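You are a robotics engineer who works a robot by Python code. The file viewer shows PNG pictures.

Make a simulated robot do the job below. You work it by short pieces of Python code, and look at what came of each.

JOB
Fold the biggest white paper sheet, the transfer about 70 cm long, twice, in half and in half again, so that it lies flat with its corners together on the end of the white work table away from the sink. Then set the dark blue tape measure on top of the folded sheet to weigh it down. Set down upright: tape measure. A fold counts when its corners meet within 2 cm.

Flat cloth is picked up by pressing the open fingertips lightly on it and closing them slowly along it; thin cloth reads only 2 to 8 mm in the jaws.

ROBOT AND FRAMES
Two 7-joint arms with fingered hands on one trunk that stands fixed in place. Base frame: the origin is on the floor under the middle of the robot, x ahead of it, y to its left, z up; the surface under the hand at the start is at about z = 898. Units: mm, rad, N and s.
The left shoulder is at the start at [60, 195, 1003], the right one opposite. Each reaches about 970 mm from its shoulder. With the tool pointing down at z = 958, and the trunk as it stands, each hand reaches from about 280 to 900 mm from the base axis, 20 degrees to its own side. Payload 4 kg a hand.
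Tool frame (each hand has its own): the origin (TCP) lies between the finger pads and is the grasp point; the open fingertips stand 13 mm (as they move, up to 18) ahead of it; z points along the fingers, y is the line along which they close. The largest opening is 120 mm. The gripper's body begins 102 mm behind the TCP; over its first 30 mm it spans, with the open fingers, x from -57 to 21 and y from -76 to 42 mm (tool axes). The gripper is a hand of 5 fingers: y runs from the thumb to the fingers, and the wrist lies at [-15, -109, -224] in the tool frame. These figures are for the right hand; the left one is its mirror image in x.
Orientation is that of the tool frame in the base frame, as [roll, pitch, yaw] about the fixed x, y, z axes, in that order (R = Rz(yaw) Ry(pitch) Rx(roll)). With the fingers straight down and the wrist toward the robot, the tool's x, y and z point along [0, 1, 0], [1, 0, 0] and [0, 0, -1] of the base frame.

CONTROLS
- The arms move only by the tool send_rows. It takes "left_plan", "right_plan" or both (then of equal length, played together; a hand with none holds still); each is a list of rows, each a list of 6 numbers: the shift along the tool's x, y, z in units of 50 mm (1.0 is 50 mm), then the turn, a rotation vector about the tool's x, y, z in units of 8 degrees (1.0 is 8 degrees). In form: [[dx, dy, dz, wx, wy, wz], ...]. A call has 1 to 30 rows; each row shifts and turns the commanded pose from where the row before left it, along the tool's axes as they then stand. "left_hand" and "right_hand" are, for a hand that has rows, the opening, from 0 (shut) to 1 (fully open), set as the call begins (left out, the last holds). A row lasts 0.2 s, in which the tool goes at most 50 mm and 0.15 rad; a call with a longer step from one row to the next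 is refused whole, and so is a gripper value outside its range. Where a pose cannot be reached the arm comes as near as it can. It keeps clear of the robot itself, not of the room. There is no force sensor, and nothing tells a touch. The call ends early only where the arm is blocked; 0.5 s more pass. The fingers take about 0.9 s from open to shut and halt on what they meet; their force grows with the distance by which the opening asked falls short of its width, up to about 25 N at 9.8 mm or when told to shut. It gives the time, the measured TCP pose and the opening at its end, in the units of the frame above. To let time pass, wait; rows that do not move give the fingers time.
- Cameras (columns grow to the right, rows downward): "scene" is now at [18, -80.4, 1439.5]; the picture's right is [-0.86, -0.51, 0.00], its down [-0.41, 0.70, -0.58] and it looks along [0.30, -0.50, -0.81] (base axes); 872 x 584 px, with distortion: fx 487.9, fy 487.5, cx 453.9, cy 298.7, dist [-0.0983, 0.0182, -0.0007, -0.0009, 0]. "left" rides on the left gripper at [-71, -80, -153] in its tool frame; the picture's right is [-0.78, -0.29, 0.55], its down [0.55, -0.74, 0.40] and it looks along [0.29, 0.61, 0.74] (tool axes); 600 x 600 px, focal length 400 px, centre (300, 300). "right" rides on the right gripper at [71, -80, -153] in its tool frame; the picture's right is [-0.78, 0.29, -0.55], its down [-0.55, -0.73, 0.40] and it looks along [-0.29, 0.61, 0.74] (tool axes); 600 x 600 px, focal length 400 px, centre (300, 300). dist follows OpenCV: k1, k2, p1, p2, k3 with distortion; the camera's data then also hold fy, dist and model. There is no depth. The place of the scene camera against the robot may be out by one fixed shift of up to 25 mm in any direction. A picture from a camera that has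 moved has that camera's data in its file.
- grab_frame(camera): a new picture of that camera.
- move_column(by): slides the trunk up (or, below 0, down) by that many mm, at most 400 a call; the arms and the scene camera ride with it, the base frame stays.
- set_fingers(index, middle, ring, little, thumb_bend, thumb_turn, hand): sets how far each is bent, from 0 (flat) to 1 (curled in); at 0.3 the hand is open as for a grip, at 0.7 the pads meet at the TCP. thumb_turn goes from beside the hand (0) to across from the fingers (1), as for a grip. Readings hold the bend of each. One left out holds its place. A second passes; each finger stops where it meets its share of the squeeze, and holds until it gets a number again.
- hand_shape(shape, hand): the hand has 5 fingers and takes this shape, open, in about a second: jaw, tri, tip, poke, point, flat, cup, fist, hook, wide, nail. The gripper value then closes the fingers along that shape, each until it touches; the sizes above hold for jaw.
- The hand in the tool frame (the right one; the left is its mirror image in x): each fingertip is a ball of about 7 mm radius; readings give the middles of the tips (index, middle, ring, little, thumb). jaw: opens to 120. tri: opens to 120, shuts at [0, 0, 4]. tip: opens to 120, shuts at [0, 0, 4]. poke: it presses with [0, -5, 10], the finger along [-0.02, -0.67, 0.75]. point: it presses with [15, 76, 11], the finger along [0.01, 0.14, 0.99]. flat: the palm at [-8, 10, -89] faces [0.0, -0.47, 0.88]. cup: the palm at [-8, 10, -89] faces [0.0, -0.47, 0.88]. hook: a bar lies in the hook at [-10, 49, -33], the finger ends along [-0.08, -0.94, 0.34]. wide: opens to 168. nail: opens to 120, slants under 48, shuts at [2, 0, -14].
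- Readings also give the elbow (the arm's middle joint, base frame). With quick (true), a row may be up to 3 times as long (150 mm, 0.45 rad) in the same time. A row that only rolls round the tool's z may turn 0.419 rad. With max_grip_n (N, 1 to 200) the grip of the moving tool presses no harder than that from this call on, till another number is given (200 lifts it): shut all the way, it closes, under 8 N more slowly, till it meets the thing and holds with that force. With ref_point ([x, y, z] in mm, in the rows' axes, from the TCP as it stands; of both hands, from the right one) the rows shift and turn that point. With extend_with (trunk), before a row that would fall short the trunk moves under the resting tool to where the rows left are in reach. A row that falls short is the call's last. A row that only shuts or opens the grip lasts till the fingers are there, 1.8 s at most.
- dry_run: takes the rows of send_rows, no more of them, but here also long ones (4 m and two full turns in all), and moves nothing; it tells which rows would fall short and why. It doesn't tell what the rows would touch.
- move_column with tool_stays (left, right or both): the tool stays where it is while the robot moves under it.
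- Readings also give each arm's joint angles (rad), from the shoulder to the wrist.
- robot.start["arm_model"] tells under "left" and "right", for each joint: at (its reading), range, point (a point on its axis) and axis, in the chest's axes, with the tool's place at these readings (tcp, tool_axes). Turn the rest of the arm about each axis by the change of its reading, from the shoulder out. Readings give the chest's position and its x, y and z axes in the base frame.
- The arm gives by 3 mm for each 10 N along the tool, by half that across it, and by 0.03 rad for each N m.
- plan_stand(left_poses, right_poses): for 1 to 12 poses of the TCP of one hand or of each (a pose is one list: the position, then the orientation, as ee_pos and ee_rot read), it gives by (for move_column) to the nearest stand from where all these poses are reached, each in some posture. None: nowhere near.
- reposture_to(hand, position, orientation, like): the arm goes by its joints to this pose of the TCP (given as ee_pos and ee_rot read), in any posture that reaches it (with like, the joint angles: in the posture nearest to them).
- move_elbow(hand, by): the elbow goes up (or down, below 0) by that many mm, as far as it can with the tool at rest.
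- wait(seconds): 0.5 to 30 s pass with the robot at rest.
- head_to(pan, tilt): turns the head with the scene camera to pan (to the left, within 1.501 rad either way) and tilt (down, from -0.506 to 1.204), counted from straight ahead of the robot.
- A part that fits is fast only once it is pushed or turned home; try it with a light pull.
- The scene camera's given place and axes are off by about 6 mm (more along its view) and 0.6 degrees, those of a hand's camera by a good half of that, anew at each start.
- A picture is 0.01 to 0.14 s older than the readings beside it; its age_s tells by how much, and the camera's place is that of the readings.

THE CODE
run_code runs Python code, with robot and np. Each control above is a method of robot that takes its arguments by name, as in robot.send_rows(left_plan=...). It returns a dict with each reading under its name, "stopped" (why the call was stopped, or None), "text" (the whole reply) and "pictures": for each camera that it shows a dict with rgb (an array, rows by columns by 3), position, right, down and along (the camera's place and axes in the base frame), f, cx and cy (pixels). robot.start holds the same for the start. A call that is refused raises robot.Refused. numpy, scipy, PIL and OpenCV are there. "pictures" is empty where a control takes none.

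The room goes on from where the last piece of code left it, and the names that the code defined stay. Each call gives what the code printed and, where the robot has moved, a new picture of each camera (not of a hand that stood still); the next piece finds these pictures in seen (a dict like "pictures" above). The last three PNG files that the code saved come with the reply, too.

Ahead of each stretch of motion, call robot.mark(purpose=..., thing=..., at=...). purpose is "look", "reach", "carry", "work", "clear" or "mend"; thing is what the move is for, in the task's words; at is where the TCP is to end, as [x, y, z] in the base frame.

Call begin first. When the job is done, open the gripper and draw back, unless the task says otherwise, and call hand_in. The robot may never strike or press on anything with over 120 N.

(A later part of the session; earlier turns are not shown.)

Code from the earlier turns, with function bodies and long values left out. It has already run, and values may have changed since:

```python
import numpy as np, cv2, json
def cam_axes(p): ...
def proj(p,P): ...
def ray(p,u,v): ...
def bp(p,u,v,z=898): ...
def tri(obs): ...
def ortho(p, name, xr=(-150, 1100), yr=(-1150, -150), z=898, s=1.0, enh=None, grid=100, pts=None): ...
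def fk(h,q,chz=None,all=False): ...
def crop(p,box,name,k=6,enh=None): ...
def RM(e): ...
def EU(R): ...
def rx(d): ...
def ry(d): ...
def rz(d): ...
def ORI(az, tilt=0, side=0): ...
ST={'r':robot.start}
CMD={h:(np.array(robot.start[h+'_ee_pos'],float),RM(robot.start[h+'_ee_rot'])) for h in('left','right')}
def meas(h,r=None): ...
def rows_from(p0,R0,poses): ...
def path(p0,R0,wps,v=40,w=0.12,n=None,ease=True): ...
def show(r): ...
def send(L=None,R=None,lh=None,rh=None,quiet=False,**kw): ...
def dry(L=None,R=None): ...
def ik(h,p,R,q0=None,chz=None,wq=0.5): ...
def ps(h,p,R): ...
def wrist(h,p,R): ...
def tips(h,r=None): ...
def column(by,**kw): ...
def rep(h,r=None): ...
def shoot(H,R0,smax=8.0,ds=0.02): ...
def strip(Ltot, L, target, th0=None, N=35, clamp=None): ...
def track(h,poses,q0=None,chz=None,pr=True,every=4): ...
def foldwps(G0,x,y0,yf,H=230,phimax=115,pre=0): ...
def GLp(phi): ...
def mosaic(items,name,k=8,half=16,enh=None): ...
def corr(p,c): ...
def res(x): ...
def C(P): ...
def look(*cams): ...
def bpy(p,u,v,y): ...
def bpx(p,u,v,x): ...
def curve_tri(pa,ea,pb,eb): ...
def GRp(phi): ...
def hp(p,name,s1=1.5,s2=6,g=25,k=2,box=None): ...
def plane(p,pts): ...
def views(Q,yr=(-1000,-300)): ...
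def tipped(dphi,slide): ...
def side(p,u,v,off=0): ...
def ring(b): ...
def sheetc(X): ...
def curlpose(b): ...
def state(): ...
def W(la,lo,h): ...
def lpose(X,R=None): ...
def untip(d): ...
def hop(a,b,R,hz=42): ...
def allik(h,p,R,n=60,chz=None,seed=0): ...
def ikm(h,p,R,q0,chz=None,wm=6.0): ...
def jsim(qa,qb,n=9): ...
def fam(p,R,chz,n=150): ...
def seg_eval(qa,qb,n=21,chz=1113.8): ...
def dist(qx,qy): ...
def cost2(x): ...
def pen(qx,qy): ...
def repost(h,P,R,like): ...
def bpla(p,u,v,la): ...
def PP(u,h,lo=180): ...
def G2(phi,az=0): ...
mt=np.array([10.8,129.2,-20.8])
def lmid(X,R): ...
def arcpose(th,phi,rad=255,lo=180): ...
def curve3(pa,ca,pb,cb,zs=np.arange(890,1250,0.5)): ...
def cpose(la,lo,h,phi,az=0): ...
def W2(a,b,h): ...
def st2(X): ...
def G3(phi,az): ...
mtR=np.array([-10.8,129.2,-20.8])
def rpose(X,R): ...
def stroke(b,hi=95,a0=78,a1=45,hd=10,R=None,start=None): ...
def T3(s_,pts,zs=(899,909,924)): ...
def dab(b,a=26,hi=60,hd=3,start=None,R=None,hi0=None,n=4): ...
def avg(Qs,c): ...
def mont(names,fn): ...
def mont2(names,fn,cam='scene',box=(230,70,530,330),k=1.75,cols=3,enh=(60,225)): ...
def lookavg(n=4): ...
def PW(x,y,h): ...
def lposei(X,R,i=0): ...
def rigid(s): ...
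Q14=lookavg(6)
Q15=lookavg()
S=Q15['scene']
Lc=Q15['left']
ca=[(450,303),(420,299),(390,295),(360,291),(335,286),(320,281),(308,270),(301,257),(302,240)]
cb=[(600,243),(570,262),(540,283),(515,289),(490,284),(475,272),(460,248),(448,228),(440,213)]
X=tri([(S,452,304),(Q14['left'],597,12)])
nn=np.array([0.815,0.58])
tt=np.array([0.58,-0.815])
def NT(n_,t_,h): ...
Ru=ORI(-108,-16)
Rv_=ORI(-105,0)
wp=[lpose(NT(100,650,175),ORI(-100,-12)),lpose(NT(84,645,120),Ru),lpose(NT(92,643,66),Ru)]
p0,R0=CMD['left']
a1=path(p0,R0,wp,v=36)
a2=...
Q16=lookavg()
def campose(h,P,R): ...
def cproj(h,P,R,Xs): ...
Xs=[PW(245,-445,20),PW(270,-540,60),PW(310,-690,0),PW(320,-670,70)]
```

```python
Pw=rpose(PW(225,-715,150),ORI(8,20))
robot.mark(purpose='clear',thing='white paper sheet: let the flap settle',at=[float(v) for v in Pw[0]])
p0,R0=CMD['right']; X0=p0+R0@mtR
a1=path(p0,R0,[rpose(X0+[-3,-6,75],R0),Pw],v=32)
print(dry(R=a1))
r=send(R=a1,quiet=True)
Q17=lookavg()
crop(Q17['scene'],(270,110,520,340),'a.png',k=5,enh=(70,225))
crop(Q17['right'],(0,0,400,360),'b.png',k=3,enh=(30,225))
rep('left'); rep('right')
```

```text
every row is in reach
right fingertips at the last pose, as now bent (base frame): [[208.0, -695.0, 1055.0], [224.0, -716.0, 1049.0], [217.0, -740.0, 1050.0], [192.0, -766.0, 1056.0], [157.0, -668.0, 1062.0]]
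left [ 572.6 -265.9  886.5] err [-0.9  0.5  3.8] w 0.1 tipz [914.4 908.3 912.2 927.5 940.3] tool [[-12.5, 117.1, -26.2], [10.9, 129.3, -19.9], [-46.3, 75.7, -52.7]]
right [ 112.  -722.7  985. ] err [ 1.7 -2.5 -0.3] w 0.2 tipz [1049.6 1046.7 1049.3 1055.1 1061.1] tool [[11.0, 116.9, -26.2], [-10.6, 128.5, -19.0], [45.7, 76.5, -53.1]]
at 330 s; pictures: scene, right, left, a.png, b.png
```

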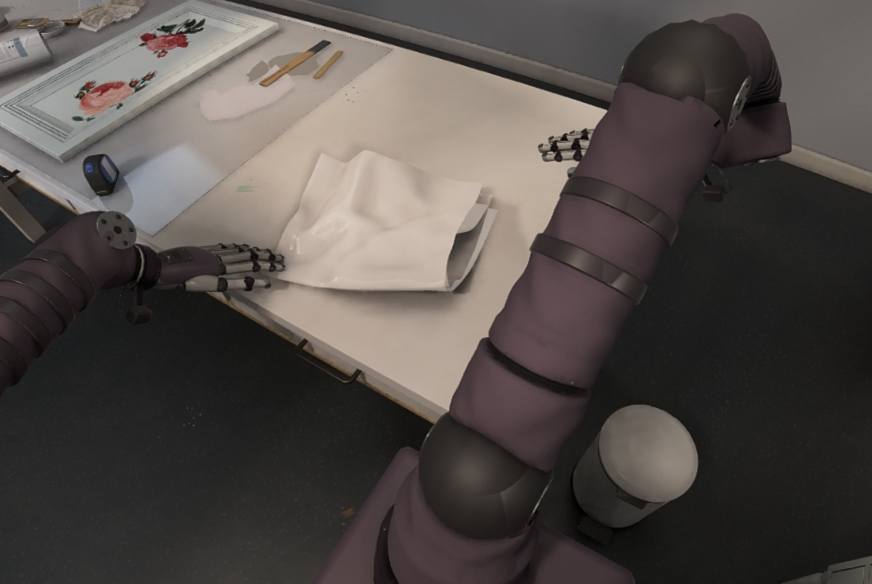

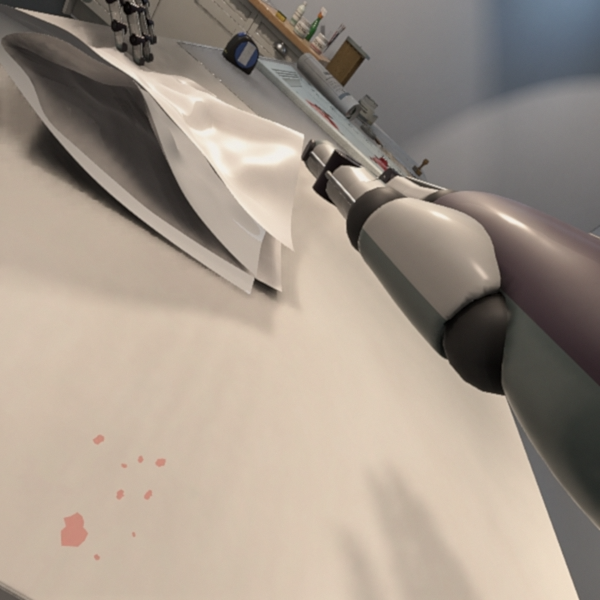

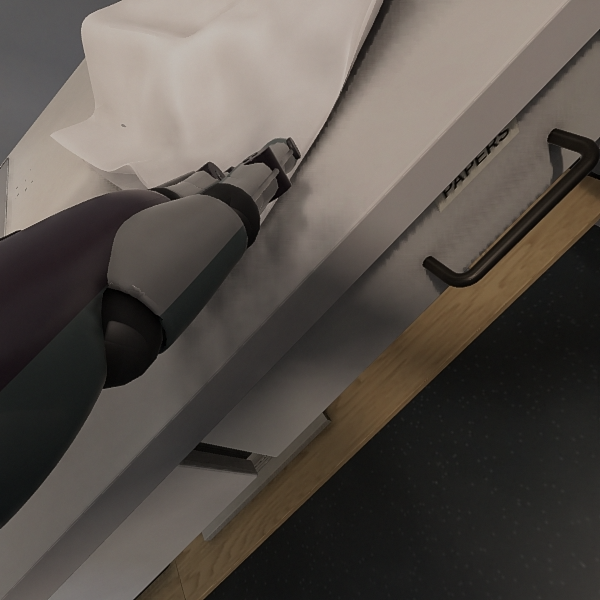

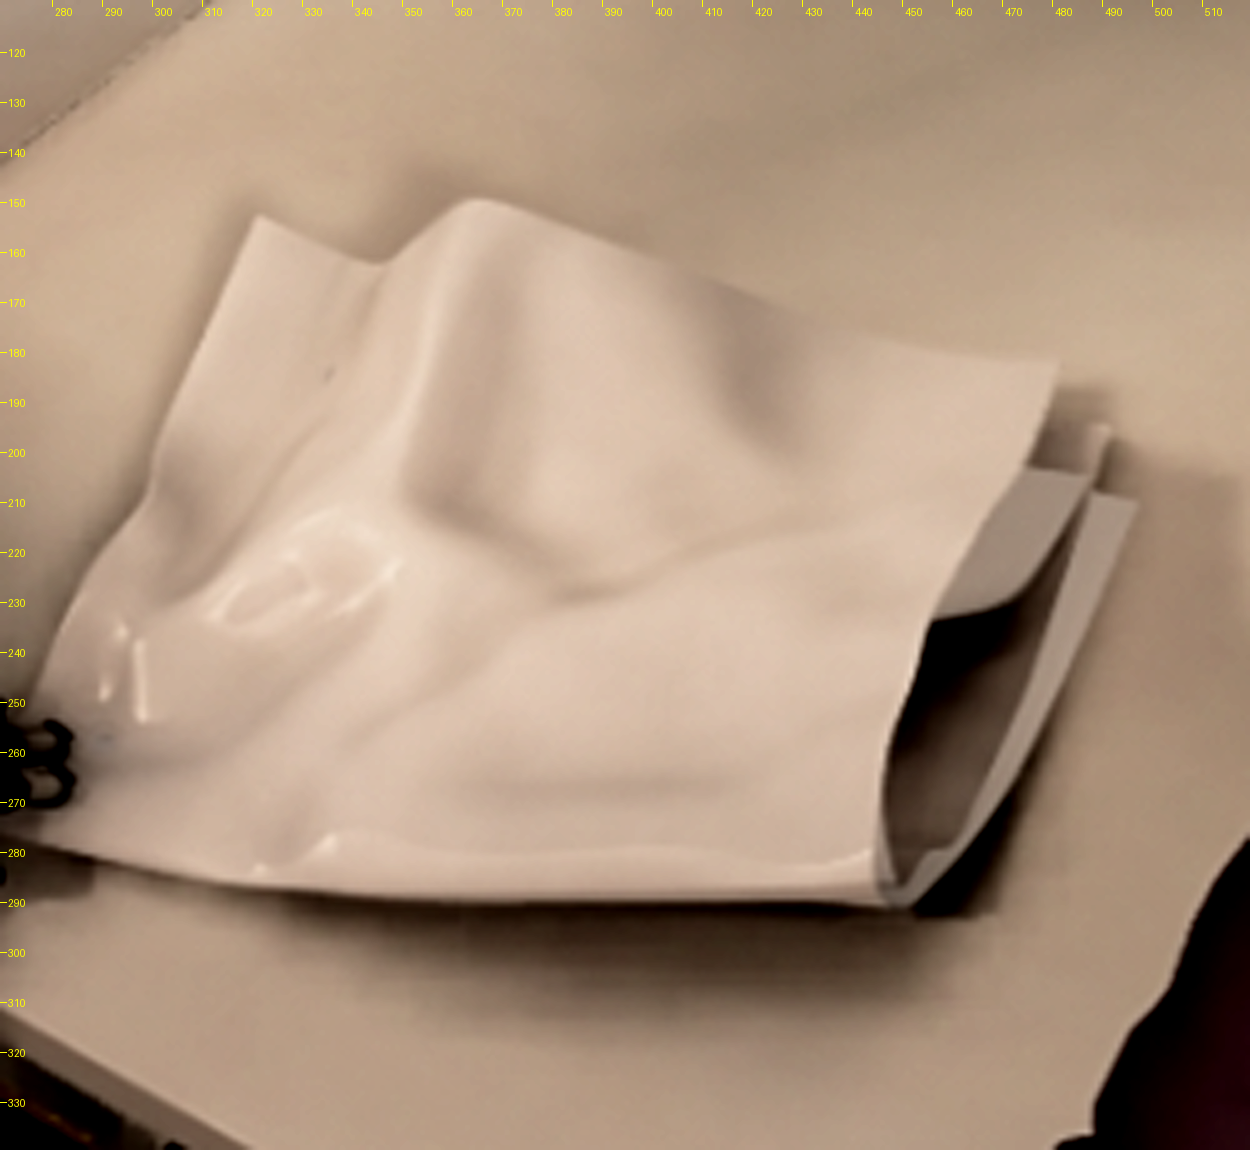

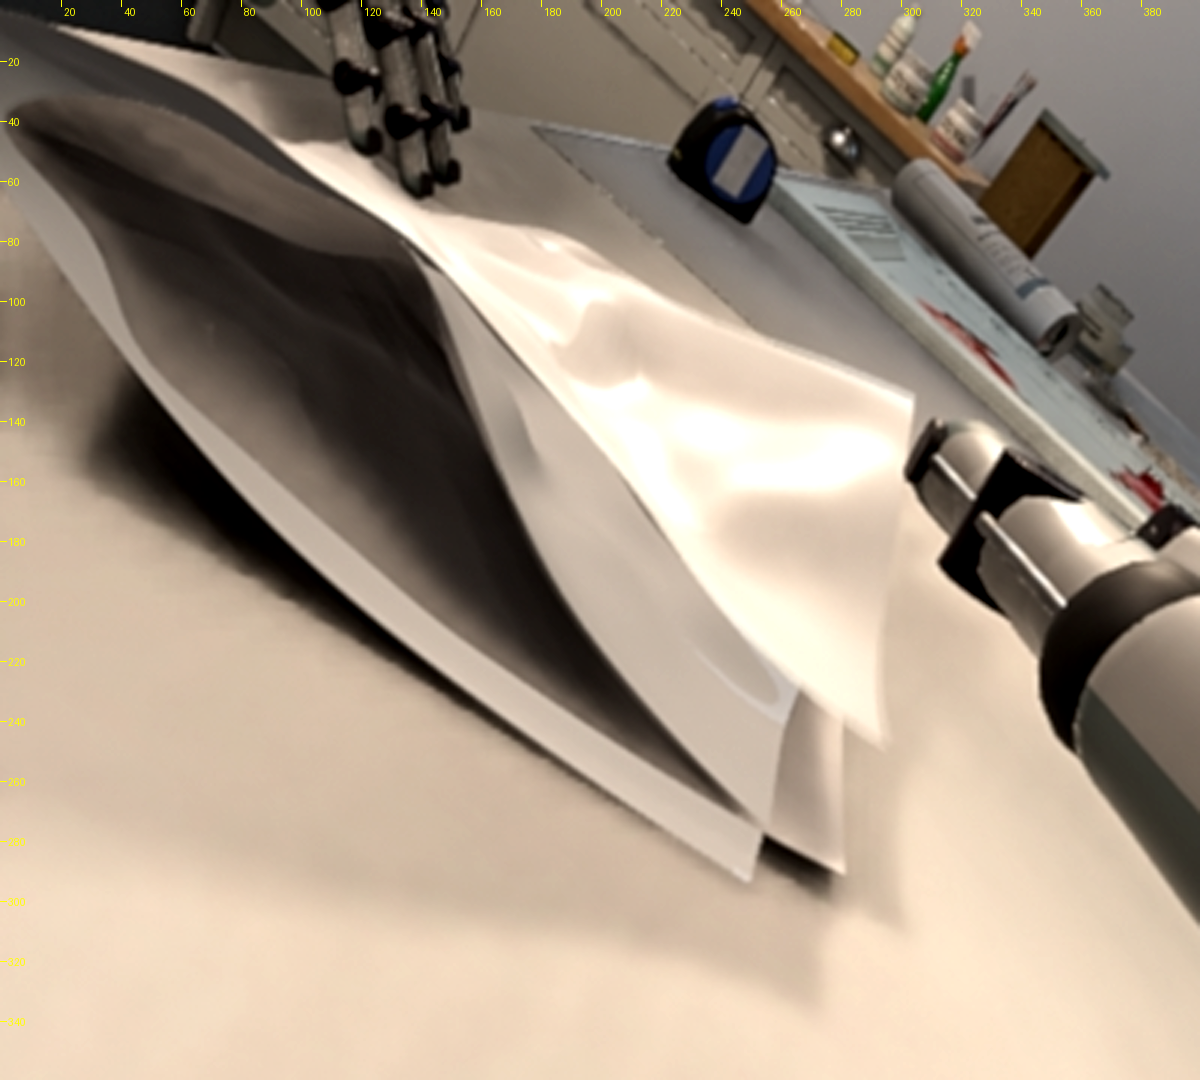

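```python
S=Q17['scene']; Rc=Q17['right']; Lc=Q17['left']
def P3(X): return (X-[0,0,899]).round(1)
for nm,a,b in [('B1c',(497,209.5),(250,293)),('T1c',(492,194),(281,291)),('T2c',(487.5,204),(255,275)),('B2c',(481,182),(294,249)),('ruck',(365,149),(304,133)),('Tcr',(448.5,286),(2,38))]:
    X=tri([(S,*a),(Rc,*b)]); print(nm,P3(X[0]),np.round(X[1],1).tolist())
for nm,a,b in [('B',(321.5,153),(50,135)),('ruck',(365,149),(82,25)),('val',(345,162),(94,113))]:
    X=tri([(S,*a),(Lc,*b)]); print(nm,P3(X[0]),np.round(X[1],1).tolist())
def cv(ca,cb):
    out=[P3(W(*X)) for X,e in curve3(S,ca,Rc,cb)]; print([o.round().tolist() for o in out], 'len',np.sum(np.linalg.norm(np.diff(out,axis=0),axis=1)).round())
cv([(497,209.5),(488,230),(480,250),(472,266),(462,280),(452,290)],[(250,293),(200,262),(150,227),(100,186),(60,146),(30,105),(0,63)])
cv([(481,182),(475,202),(465,217),(456,234),(449,252),(446,266),(445,283)],[(294,249),(260,221),(230,188),(200,147),(170,111),(140,84),(100,56),(70,33),(40,18),(18,9)])
crop(S,(435,175,505,300),'a.png',k=10,enh=(60,215))
```

```text
B1c [ 283.8 -691.7    2.3] [[-0.0, 0.2], [0.5, -0.1]]
T1c [ 307.  -714.8   11.5] [[-0.0, 0.5], [0.9, -0.2]]
T2c [ 301.4 -686.    11. ] [[-0.0, 0.8], [1.5, -0.4]]
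B2c [ 324.  -698.6   46.1] [[-0.1, 0.3], [0.5, -0.1]]
ruck [ 525.3 -625.7   90.9] [[-0.1, 0.2], [0.2, -0.1]]
Tcr [ 248.8 -453.2   60.8] [[-0.0, 0.1], [0.3, -0.1]]
B [ 616.9 -604.4   61.8] [[-0.0, 0.1], [-0.2, -0.0]]
ruck [ 525.6 -626.9   89.3] [[0.3, 0.5], [-1.4, -0.1]]
val [ 578.3 -622.5   42.5] [[0.1, 0.2], [-0.6, -0.0]]
[[284.0, -692.0, 2.0], [275.0, -638.0, 0.0], [263.0, -585.0, 5.0], [255.0, -540.0, 13.0], [249.0, -496.0, 28.0], [247.0, -460.0, 45.0]] len 243.0
[[324.0, -699.0, 46.0], [303.0, -636.0, 58.0], [290.0, -577.0, 78.0], [280.0, -529.0, 88.0], [271.0, -492.0, 86.0], [262.0, -468.0, 85.0], [252.0, -448.0, 72.0]] len 271.0
at 330 s; pictures: a.png
```

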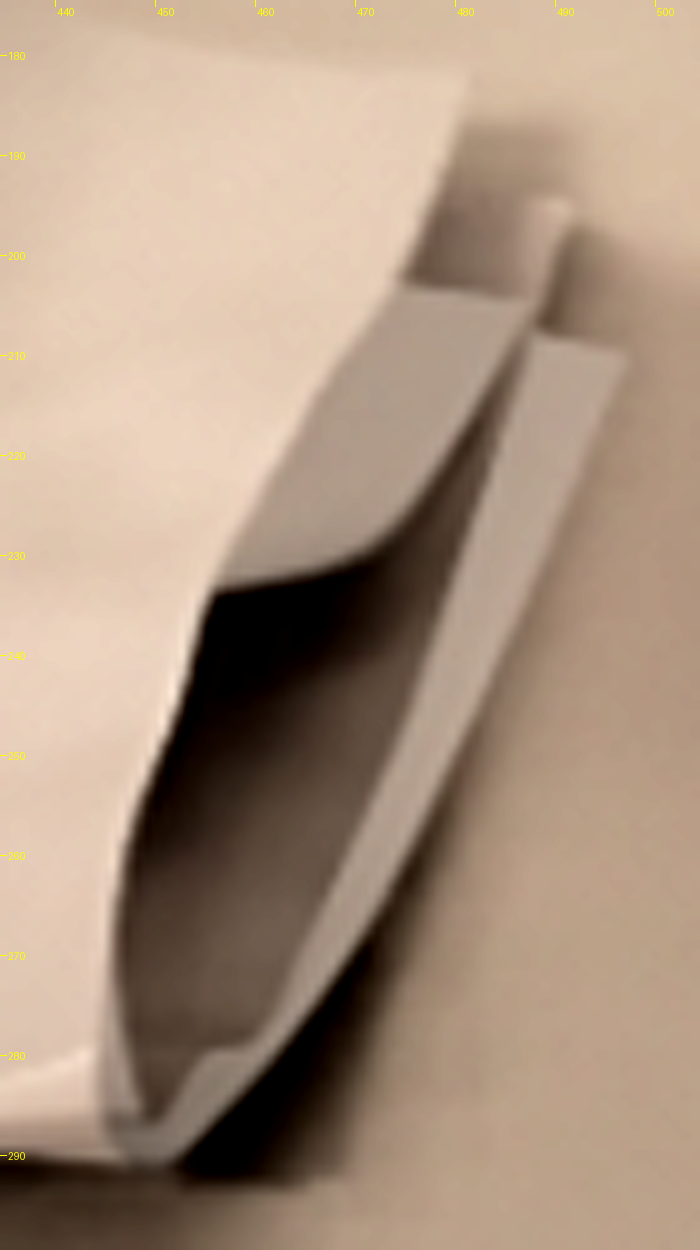

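```python
ea=np.array([np.cos(np.radians(-81)),np.sin(np.radians(-81)),0]); eb=np.array([ea[1],-ea[0],0]); O_=PW(283.8,-691.7,0)
def onplane(p,uvs,b0,b1):
    out=[]
    for i,(u,v) in enumerate(uvs):
        d=ray(p,u,v); o=np.array(p['position'])
        b=b0
        for _ in range(4):
            s=(b-(o-O_)@eb)/(d@eb); X=o+s*d; a=(X-O_)@ea; b=b0+(b1-b0)*np.clip(-a/245,0,1)
        out.append([a,X[2]-899])
    out=np.array(out); return out.round().tolist(),np.sum(np.linalg.norm(np.diff(out,axis=0),axis=1)).round()
print('eb',eb, 'Tcr b',(PW(248.8,-453.2,60)-O_)@eb)
print('B1',onplane(Rc,[(250,293),(200,262),(150,227),(100,186),(60,146),(30,105),(0,63)],0,0))
print('T1',onplane(Rc,[(281,291),(255,277),(200,244),(150,210),(100,170),(60,135),(42,112),(36,92),(28,76),(12,54),(2,40)],-19,-3))
print('T2',onplane(Rc,[(255,275),(220,240),(195,208),(175,175),(158,135),(148,105),(136,86),(115,70),(95,55),(70,40),(40,32),(15,33),(2,39)],-18,-3))
print('B2',onplane(Rc,[(294,249),(260,221),(230,188),(200,147),(170,111),(140,84),(100,56),(70,33),(40,18),(18,9)],-38,-3))
crop(Rc,(0,0,170,150),'a.png',k=7,enh=(20,170))
```

```text
eb [-0.98768834 -0.15643447  0.        ] Tcr b -2.7405279912652647
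B1 ([[-0.0, 2.0], [-52.0, 0.0], [-102.0, 2.0], [-149.0, 8.0], [-185.0, 18.0], [-212.0, 32.0], [-237.0, 46.0]], np.float64(246.0))
T1 ([[26.0, 11.0], [-2.0, 8.0], [-61.0, 6.0], [-110.0, 8.0], [-156.0, 15.0], [-190.0, 22.0], [-206.0, 30.0], [-214.0, 41.0], [-221.0, 48.0], [-234.0, 55.0], [-241.0, 59.0]], np.float64(282.0))
T2 ([[-4.0, 10.0], [-49.0, 21.0], [-81.0, 34.0], [-107.0, 49.0], [-132.0, 69.0], [-146.0, 83.0], [-159.0, 89.0], [-174.0, 89.0], [-189.0, 90.0], [-205.0, 88.0], [-222.0, 80.0], [-235.0, 69.0], [-241.0, 60.0]], np.float64(270.0))
B2 ([[13.0, 46.0], [-29.0, 50.0], [-67.0, 61.0], [-103.0, 76.0], [-134.0, 86.0], [-159.0, 90.0], [-187.0, 89.0], [-208.0, 90.0], [-225.0, 87.0], [-238.0, 83.0]], np.float64(258.0))
at 330 s; pictures: a.png
```

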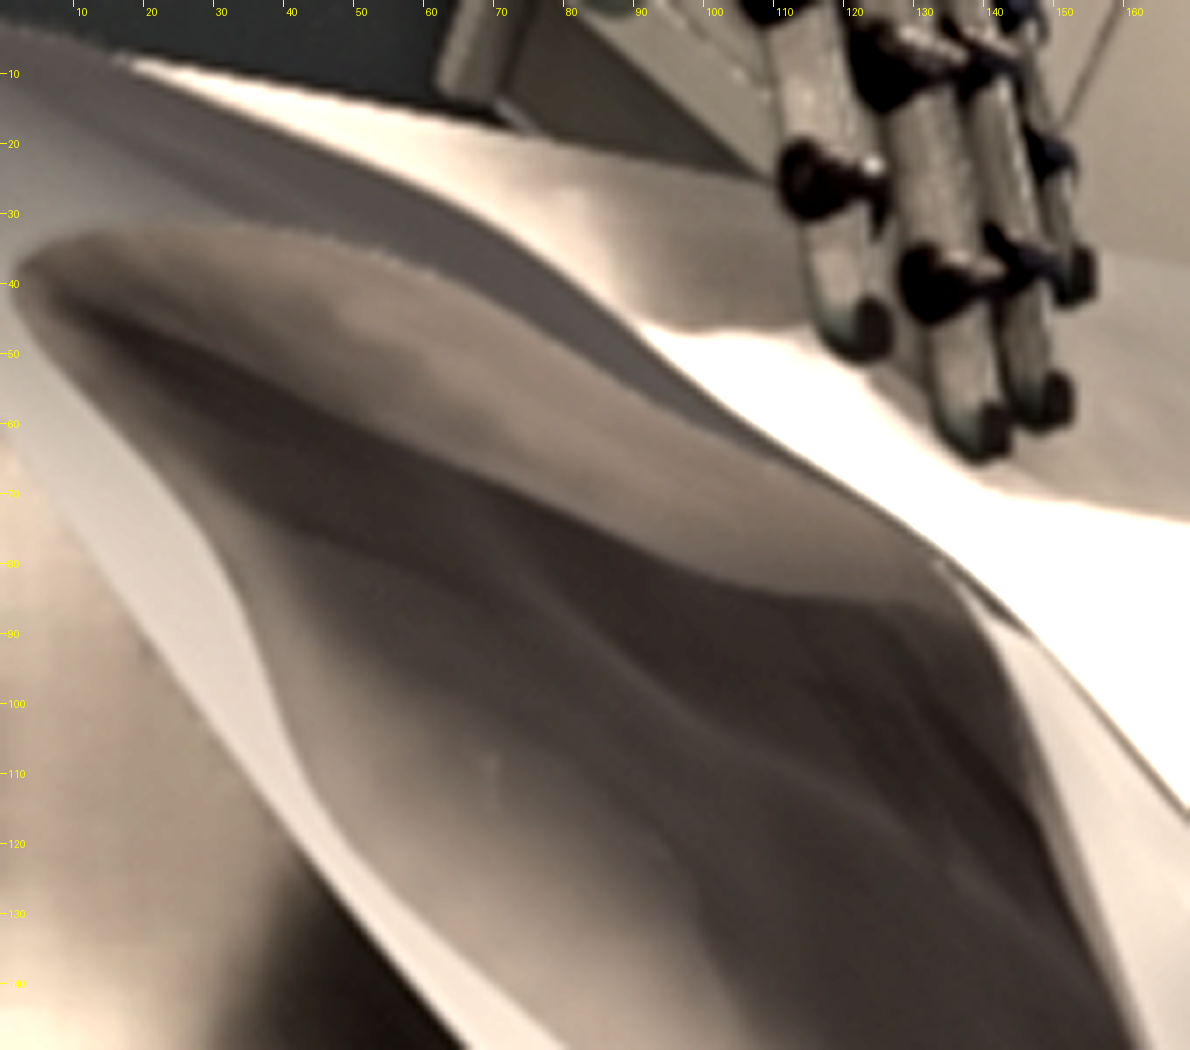

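```python
Pn=lpose(PW(610,-520,170),ORI(-62,4))
robot.mark(purpose='reach',thing='white paper sheet: near open corner',at=[float(v) for v in Pn[0]])
p0,R0=CMD['left']; X0=p0+R0@mt
a1=path(p0,R0,[lpose(X0+[3,3,70],R0),lpose(PW(580,-420,160),ORI(-88,2)),Pn],v=38)
print(dry(L=a1))
r=send(L=a1,quiet=True)
Q18=lookavg()
crop(Q18['scene'],(260,110,520,340),'a.png',k=5,enh=(70,225))
crop(Q18['right'],(0,0,400,360),'b.png',k=3,enh=(30,225))
crop(Q18['left'],(150,0,600,450),'c.png',k=2,enh=(60,225))
rep('left')
```

```text
every row is in reach
left fingertips at the last pose, as now bent (base frame): [[584.0, -519.0, 1073.0], [609.0, -518.0, 1067.0], [625.0, -499.0, 1072.0], [632.0, -466.0, 1085.0], [534.0, -497.0, 1097.0]]
left [ 540.8 -410.4 1038.6] err [0.2 2.2 2.9] w 0.1 tipz [1071.8 1066.3 1070.2 1084.1 1096.2] tool [[-11.4, 116.5, -25.7], [11.2, 128.0, -19.5], [-46.3, 75.7, -52.7]]
at 333 s; pictures: scene, left, a.png, b.png, c.png
```

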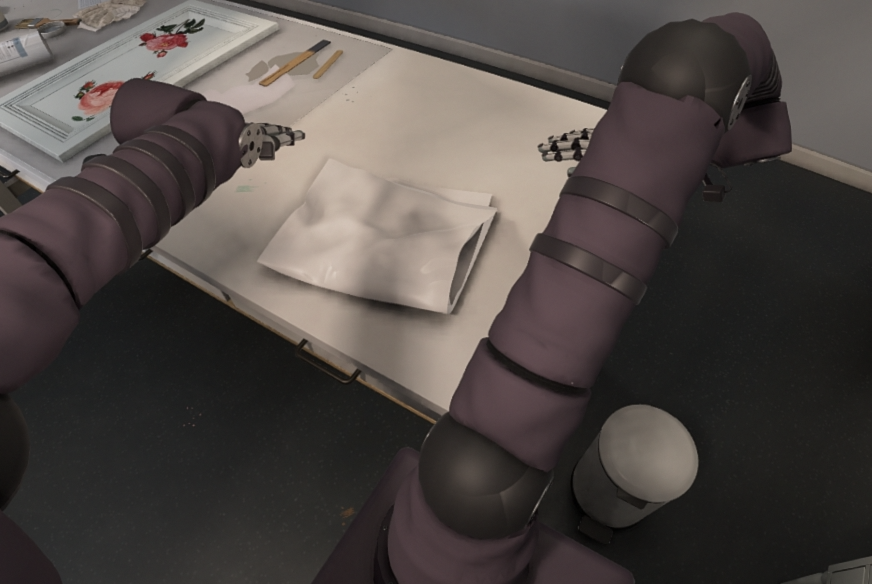

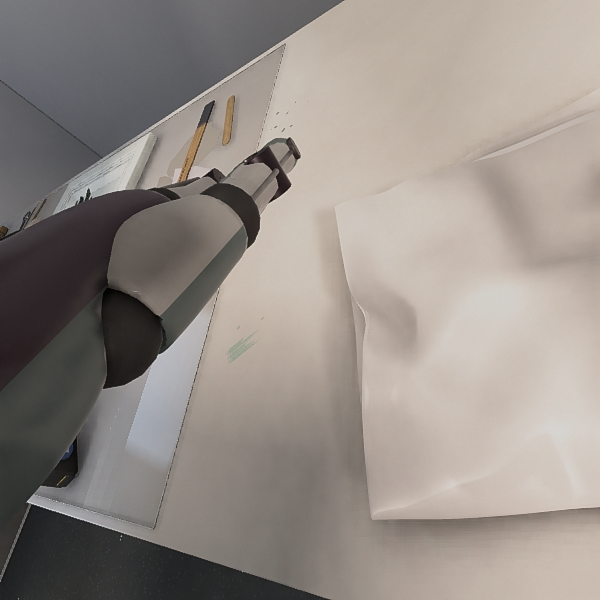

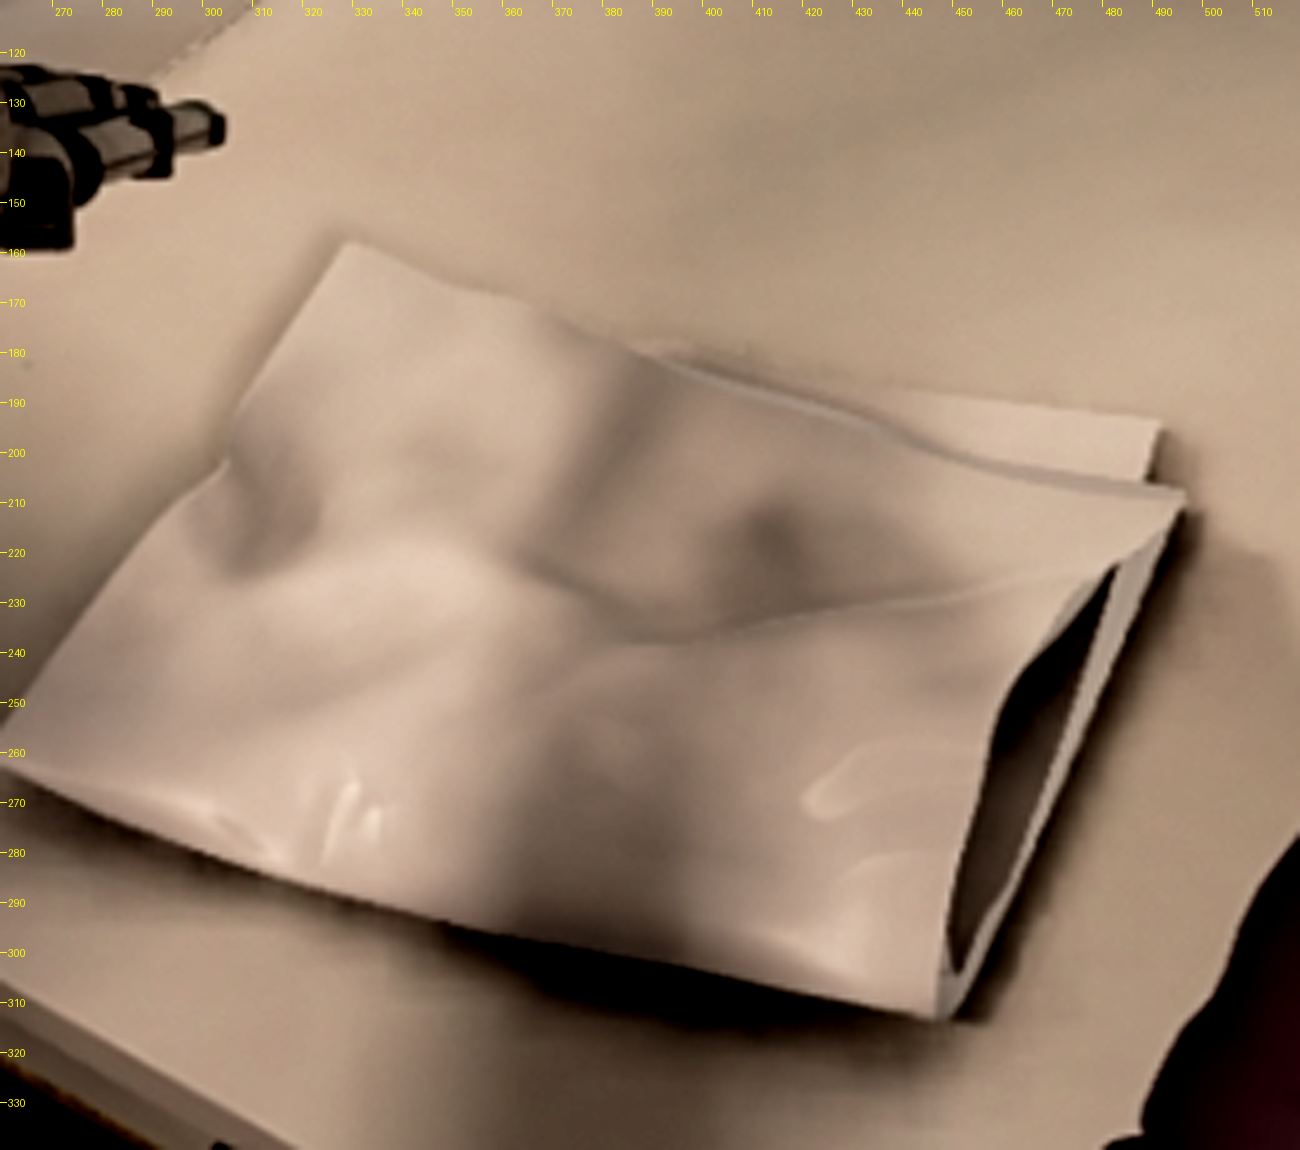

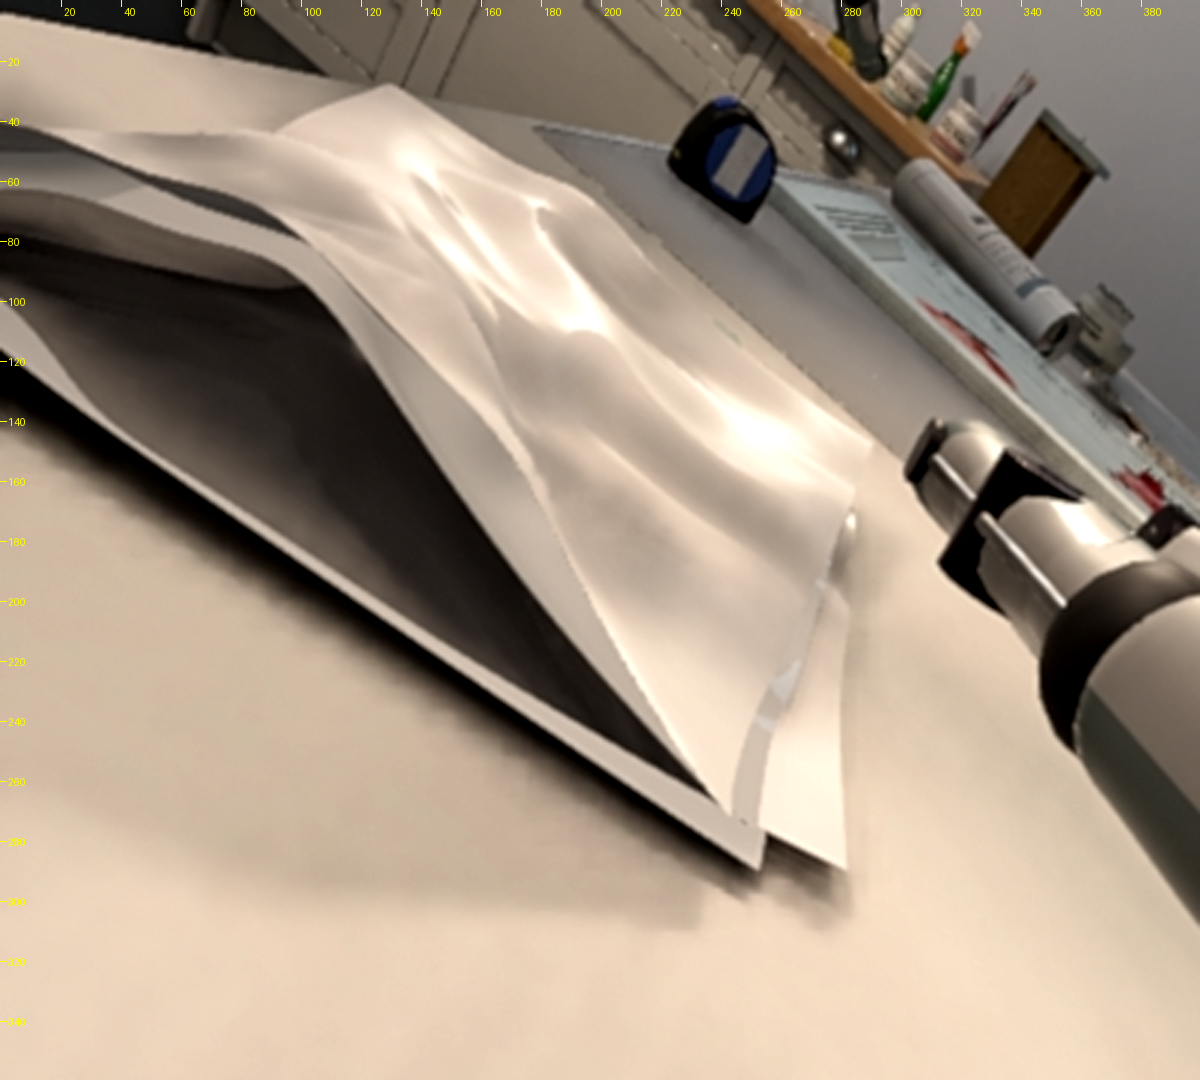

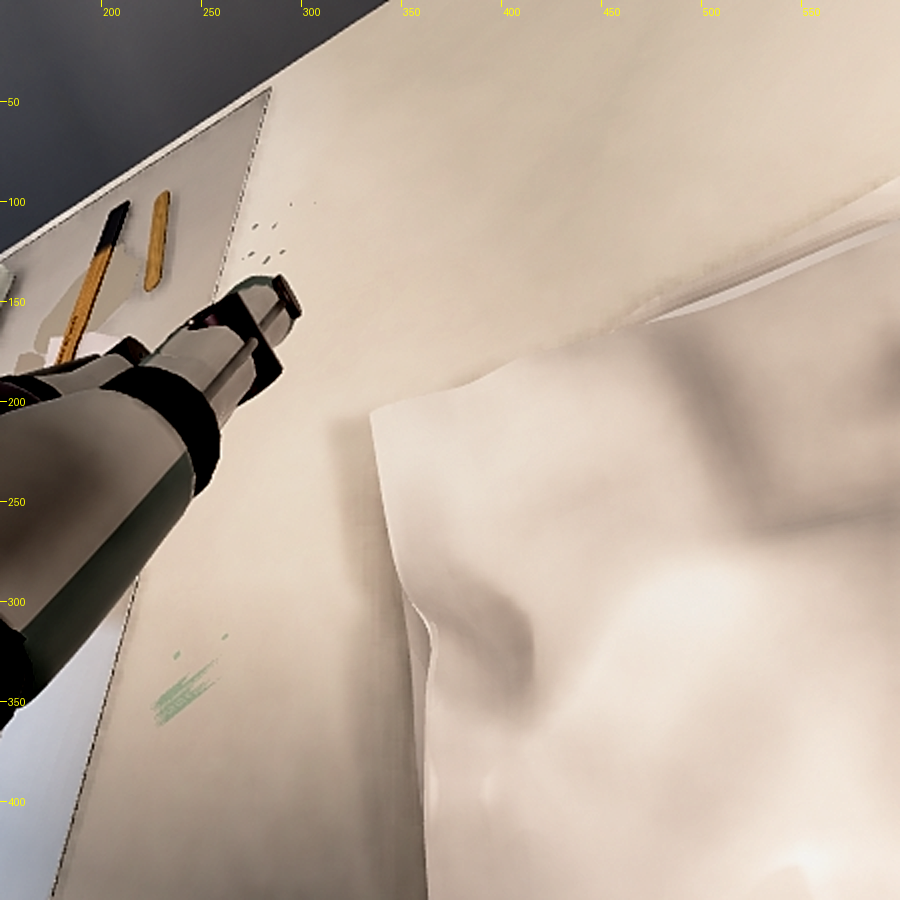

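```python
S=Q18['scene']; Rc=Q18['right']; Lc=Q18['left']
crop(S,(435,175,510,320),'a.png',k=9,enh=(60,215))
for nm,a,b in [('B1c',(496.5,208),(252.5,289)),('T1c',(492,193.5),(282,289)),('T2c',(496.5,207),(253,274)),('B2c',(495,210),(243,271)),('B',(329,157.5),(291,147)),('K',(258,262),(130,28))]:
    X=tri([(S,*a),(Rc,*b)]); print(nm,P3(X[0]),np.round(X[1],1).tolist())
for nm,a,b in [('B',(329,157.5),(335,206)),('K',(258,262),(372,519)),('kink',(305,202),(365,313))]:
    X=tri([(S,*a),(Lc,*b)]); print(nm,P3(X[0]),np.round(X[1],1).tolist())
cv([(495,210),(484,222),(473,233),(463,243),(458,255),(455,270),(451,285)],[(243,271),(215,228),(190,187),(175,153),(155,128),(125,105),(100,78),(70,62),(40,52),(0,40)])
ca=[(258,262),(275,271),(300,280),(330,289),(360,296)]
cb=[(372,519),(420,520),(480,518),(540,513),(600,508)]
print([P3(W(*X)).round().tolist() for X,e in curve3(S,ca,Lc,cb)])
T3w=lambda p,pts,hs: [print(nm,[P3(bp(p,*uv,z=899+h)).round().tolist() for h in hs]) for nm,uv in pts]
T3w(S,[('F',(449,313))],(5,15,25,35))
```

```text
B1c [ 284.5 -690.9    6.5] [[-0.0, -0.0], [0.1, -0.0]]
T1c [ 306.3 -713.9   13.9] [[-0.0, 0.2], [0.5, -0.1]]
T2c [ 281.  -681.6   20.1] [[-0.1, -0.7], [-1.2, 0.4]]
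B2c [ 279.8 -673.9   17.9] [[-0.0, -0.0], [0.1, 0.0]]
B [ 611.4 -615.9   45. ] [[-0.0, 0.1], [0.2, -0.0]]
K [ 559.3 -359.    31.4] [[-0.3, -1.4], [-1.7, 0.3]]
B [ 608.6 -613.2   47.6] [[-0.0, 0.2], [-0.2, -0.4]]
K [ 560.6 -358.8   27.5] [[-0.2, -0.1], [0.4, -0.2]]
kink [ 566.2 -493.8   49. ] [[-0.1, 0.0], [0.1, -0.2]]
[[280.0, -674.0, 18.0], [269.0, -606.0, 52.0], [263.0, -555.0, 76.0], [267.0, -530.0, 73.0], [260.0, -502.0, 76.0], [252.0, -478.0, 70.0], [246.0, -457.0, 61.0]] len 237.0
[[560.0, -359.0, 28.0], [530.0, -363.0, 18.0], [484.0, -372.0, 13.0], [438.0, -389.0, 0.0], [391.0, -407.0, -9.0]]
F [[242.0, -444.0, 5.0], [239.0, -438.0, 15.0], [236.0, -433.0, 25.0], [232.0, -427.0, 35.0]]
at 333 s; pictures: a.png
```

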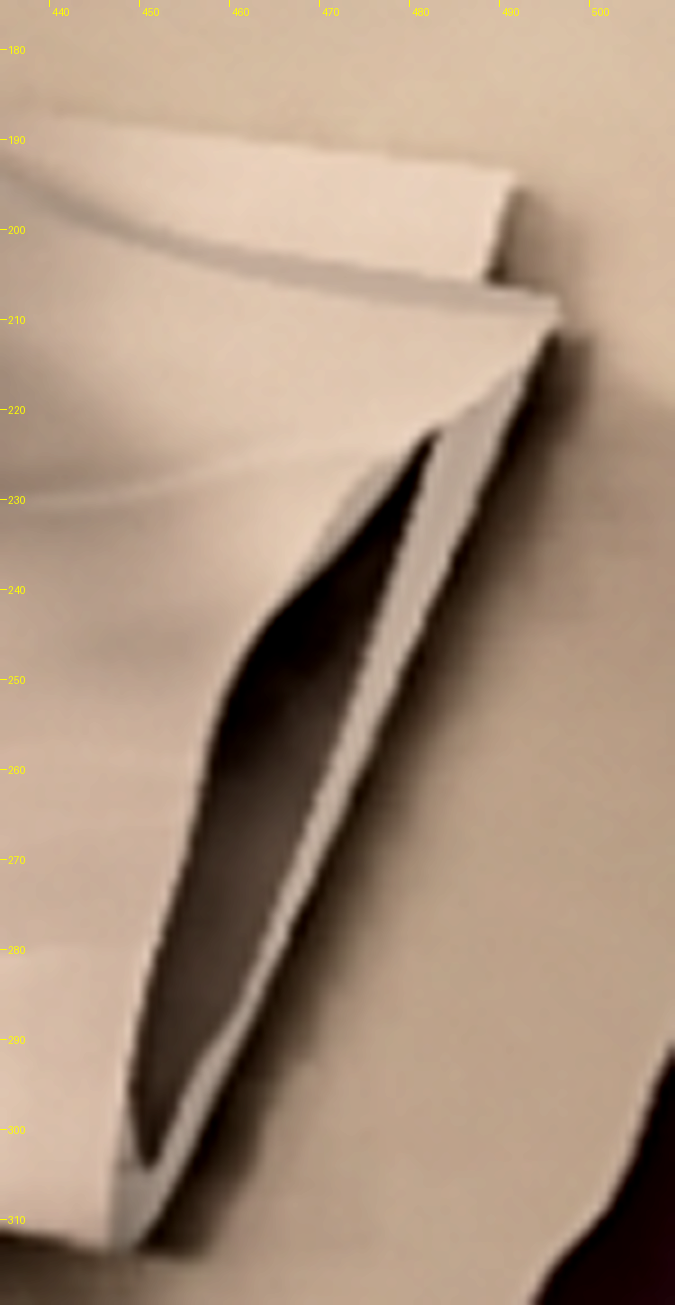

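```python
FR={'o':np.array([563.,-360]),'az':-78.5}
def W3(a,b,h):
    t=np.radians(FR['az']); ea=np.array([np.cos(t),np.sin(t)]); eb=np.array([ea[1],-ea[0]])
    return PW(*(FR['o']+a*ea+b*eb),h)
def st3(X):
    t=np.radians(FR['az']); ea=np.array([np.cos(t),np.sin(t)]); eb=np.array([ea[1],-ea[0]]); d=np.array(X[:2])-FR['o']
    return np.array([d@ea,d@eb,X[2]-899]).round(1)
RLk=ORI(-78.5,12); RRs=ORI(5,10)
L1=path(*CMD['left'],[lpose(W3(40,25,110),RLk),lpose(W3(30,28,45),RLk)],v=40); L1+=path(*L1[-1],[lpose(W3(28,28,1),RLk)],n=4)
R1=path(*CMD['right'],[rpose(W3(150,250,160),ORI(6,12)),rpose(W3(32,112,110),RRs)],v=40)
R2=path(*R1[-1],[rpose(W3(27,106,30),RRs),rpose(W3(26,110,3),RRs)],n=6)
R3=path(*R2[-1],[rpose(W3(28,220,2),RRs),rpose(W3(31,325,2),RRs)],v=22)
print(len(L1),len(R1),len(R2),len(R3))
print(dry(L=L1))
print(robot.dry_run(right_plan=rows_from(*CMD['right'],[R1[len(R1)//2],R1[-1],R2[-1],R3[len(R3)//2],R3[-1]]))['text'])
o=track('right',R1+R2+R3,every=4)
```

```text
11 11 6 11
every row is in reach
left fingertips at the last pose, as now bent (base frame): [[516.0, -384.0, 902.0], [541.0, -391.0, 897.0], [561.0, -377.0, 901.0], [577.0, -346.0, 911.0], [473.0, -346.0, 920.0]]
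every row is in reach
right fingertips at the last pose, as now bent (base frame): [[236.0, -434.0, 904.0], [250.0, -456.0, 899.0], [242.0, -480.0, 904.0], [217.0, -504.0, 914.0], [188.0, -404.0, 924.0]]
   0 [ 122. -703.  992.] e 0 [ 1.61  0.37 -0.15  1.38  1.02  1.54 -2.18] elb [  48. -455. 1354.] wr [ -50. -741. 1167.]
   4 [ 212. -577. 1012.] e 0 [ 1.43 -0.03 -0.04  1.92  0.95  1.15 -2.11] elb [  62. -340. 1438.] wr [  58. -609. 1205.]
   8 [ 302. -457.  988.] e 0 [ 1.28 -0.21  0.18  2.28  1.07  0.76 -2.04] elb [  55. -278. 1459.] wr [ 156. -485. 1188.]
   12 [ 339. -410.  933.] e 0 [ 1.21 -0.08  0.25  2.37  1.33  0.56 -2.29] elb [  71. -320. 1445.] wr [ 195. -438. 1134.]
   16 [ 336. -407.  859.] e 0 [ 1.27  0.19  0.2   2.36  1.62  0.57 -2.77] elb [  96. -400. 1400.] wr [ 192. -435. 1060.]
   20 [ 262. -424.  858.] e 0 [ 1.4   0.15  0.09  2.39  1.43  0.72 -2.76] elb [  77. -393. 1407.] wr [ 118. -451. 1060.]
   24 [ 178. -443.  858.] e 0 [ 1.54  0.15 -0.04  2.36  1.24  0.89 -2.78] elb [  60. -396. 1406.] wr [  34. -471. 1059.]
   27 [ 127. -455.  858.] e 0 [ 1.63  0.18 -0.11  2.31  1.13  1.   -2.8 ] elb [  49. -404. 1400.] wr [ -17. -483. 1059.]
at 333 s; pictures: scene
```

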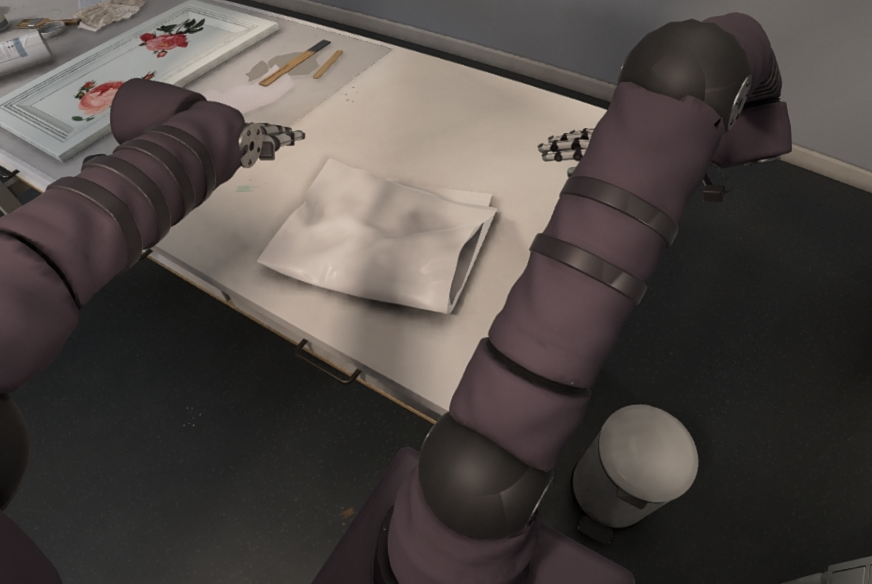

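```python
robot.mark(purpose='work',thing='white paper sheet: press the second crease flat',at=[float(v) for v in R3[-1][0]])
La=path(*CMD['left'],[lpose(W3(40,25,110),RLk),lpose(W3(30,28,45),RLk)],n=11); La+=path(*La[-1],[lpose(W3(28,28,0),RLk)],n=5)
r=send(L=La,R=R1+R2,quiet=True); rep('left'); rep('right')
r=send(R=R3,quiet=True)
Q19=lookavg()
crop(Q19['scene'],(250,110,510,340),'a.png',k=5,enh=(70,225))
rep('left'); rep('right')
```

```text
left [ 506.4 -276.7  855.6] err [ 0.2 -1.1  7.3] w 0.1 tipz [907.7 907.5 909.1 915.8 923.9] tool [[-11.9, 118.2, -25.9], [10.9, 129.3, -23.0], [-46.3, 75.7, -52.7]]
right [ 337.2 -409.8  861.1] err [ 0.9 -2.4  2. ] w 0.2 tipz [909.3 908.1 911.2 919.  927.8] tool [[11.0, 116.9, -26.2], [-10.8, 130.1, -22.4], [45.7, 76.5, -53.1]]
left [ 503.2 -278.8  855.7] err [-3.  -3.2  7.4] w 114.1 tipz [908.6 906.3 908.  916.8 924.5] tool [[-11.6, 117.0, -26.1], [9.9, 128.4, -20.8], [-46.3, 75.7, -52.7]]
right [ 131.  -457.4  861.9] err [ 4.4 -2.2  3.8] w 114.5 tipz [905.9 905.7 908.5 919.9 928.4] tool [[11.6, 115.1, -22.5], [-10.6, 127.3, -19.7], [45.7, 76.5, -53.1]]
at 340 s; pictures: scene, right, left, a.png
```

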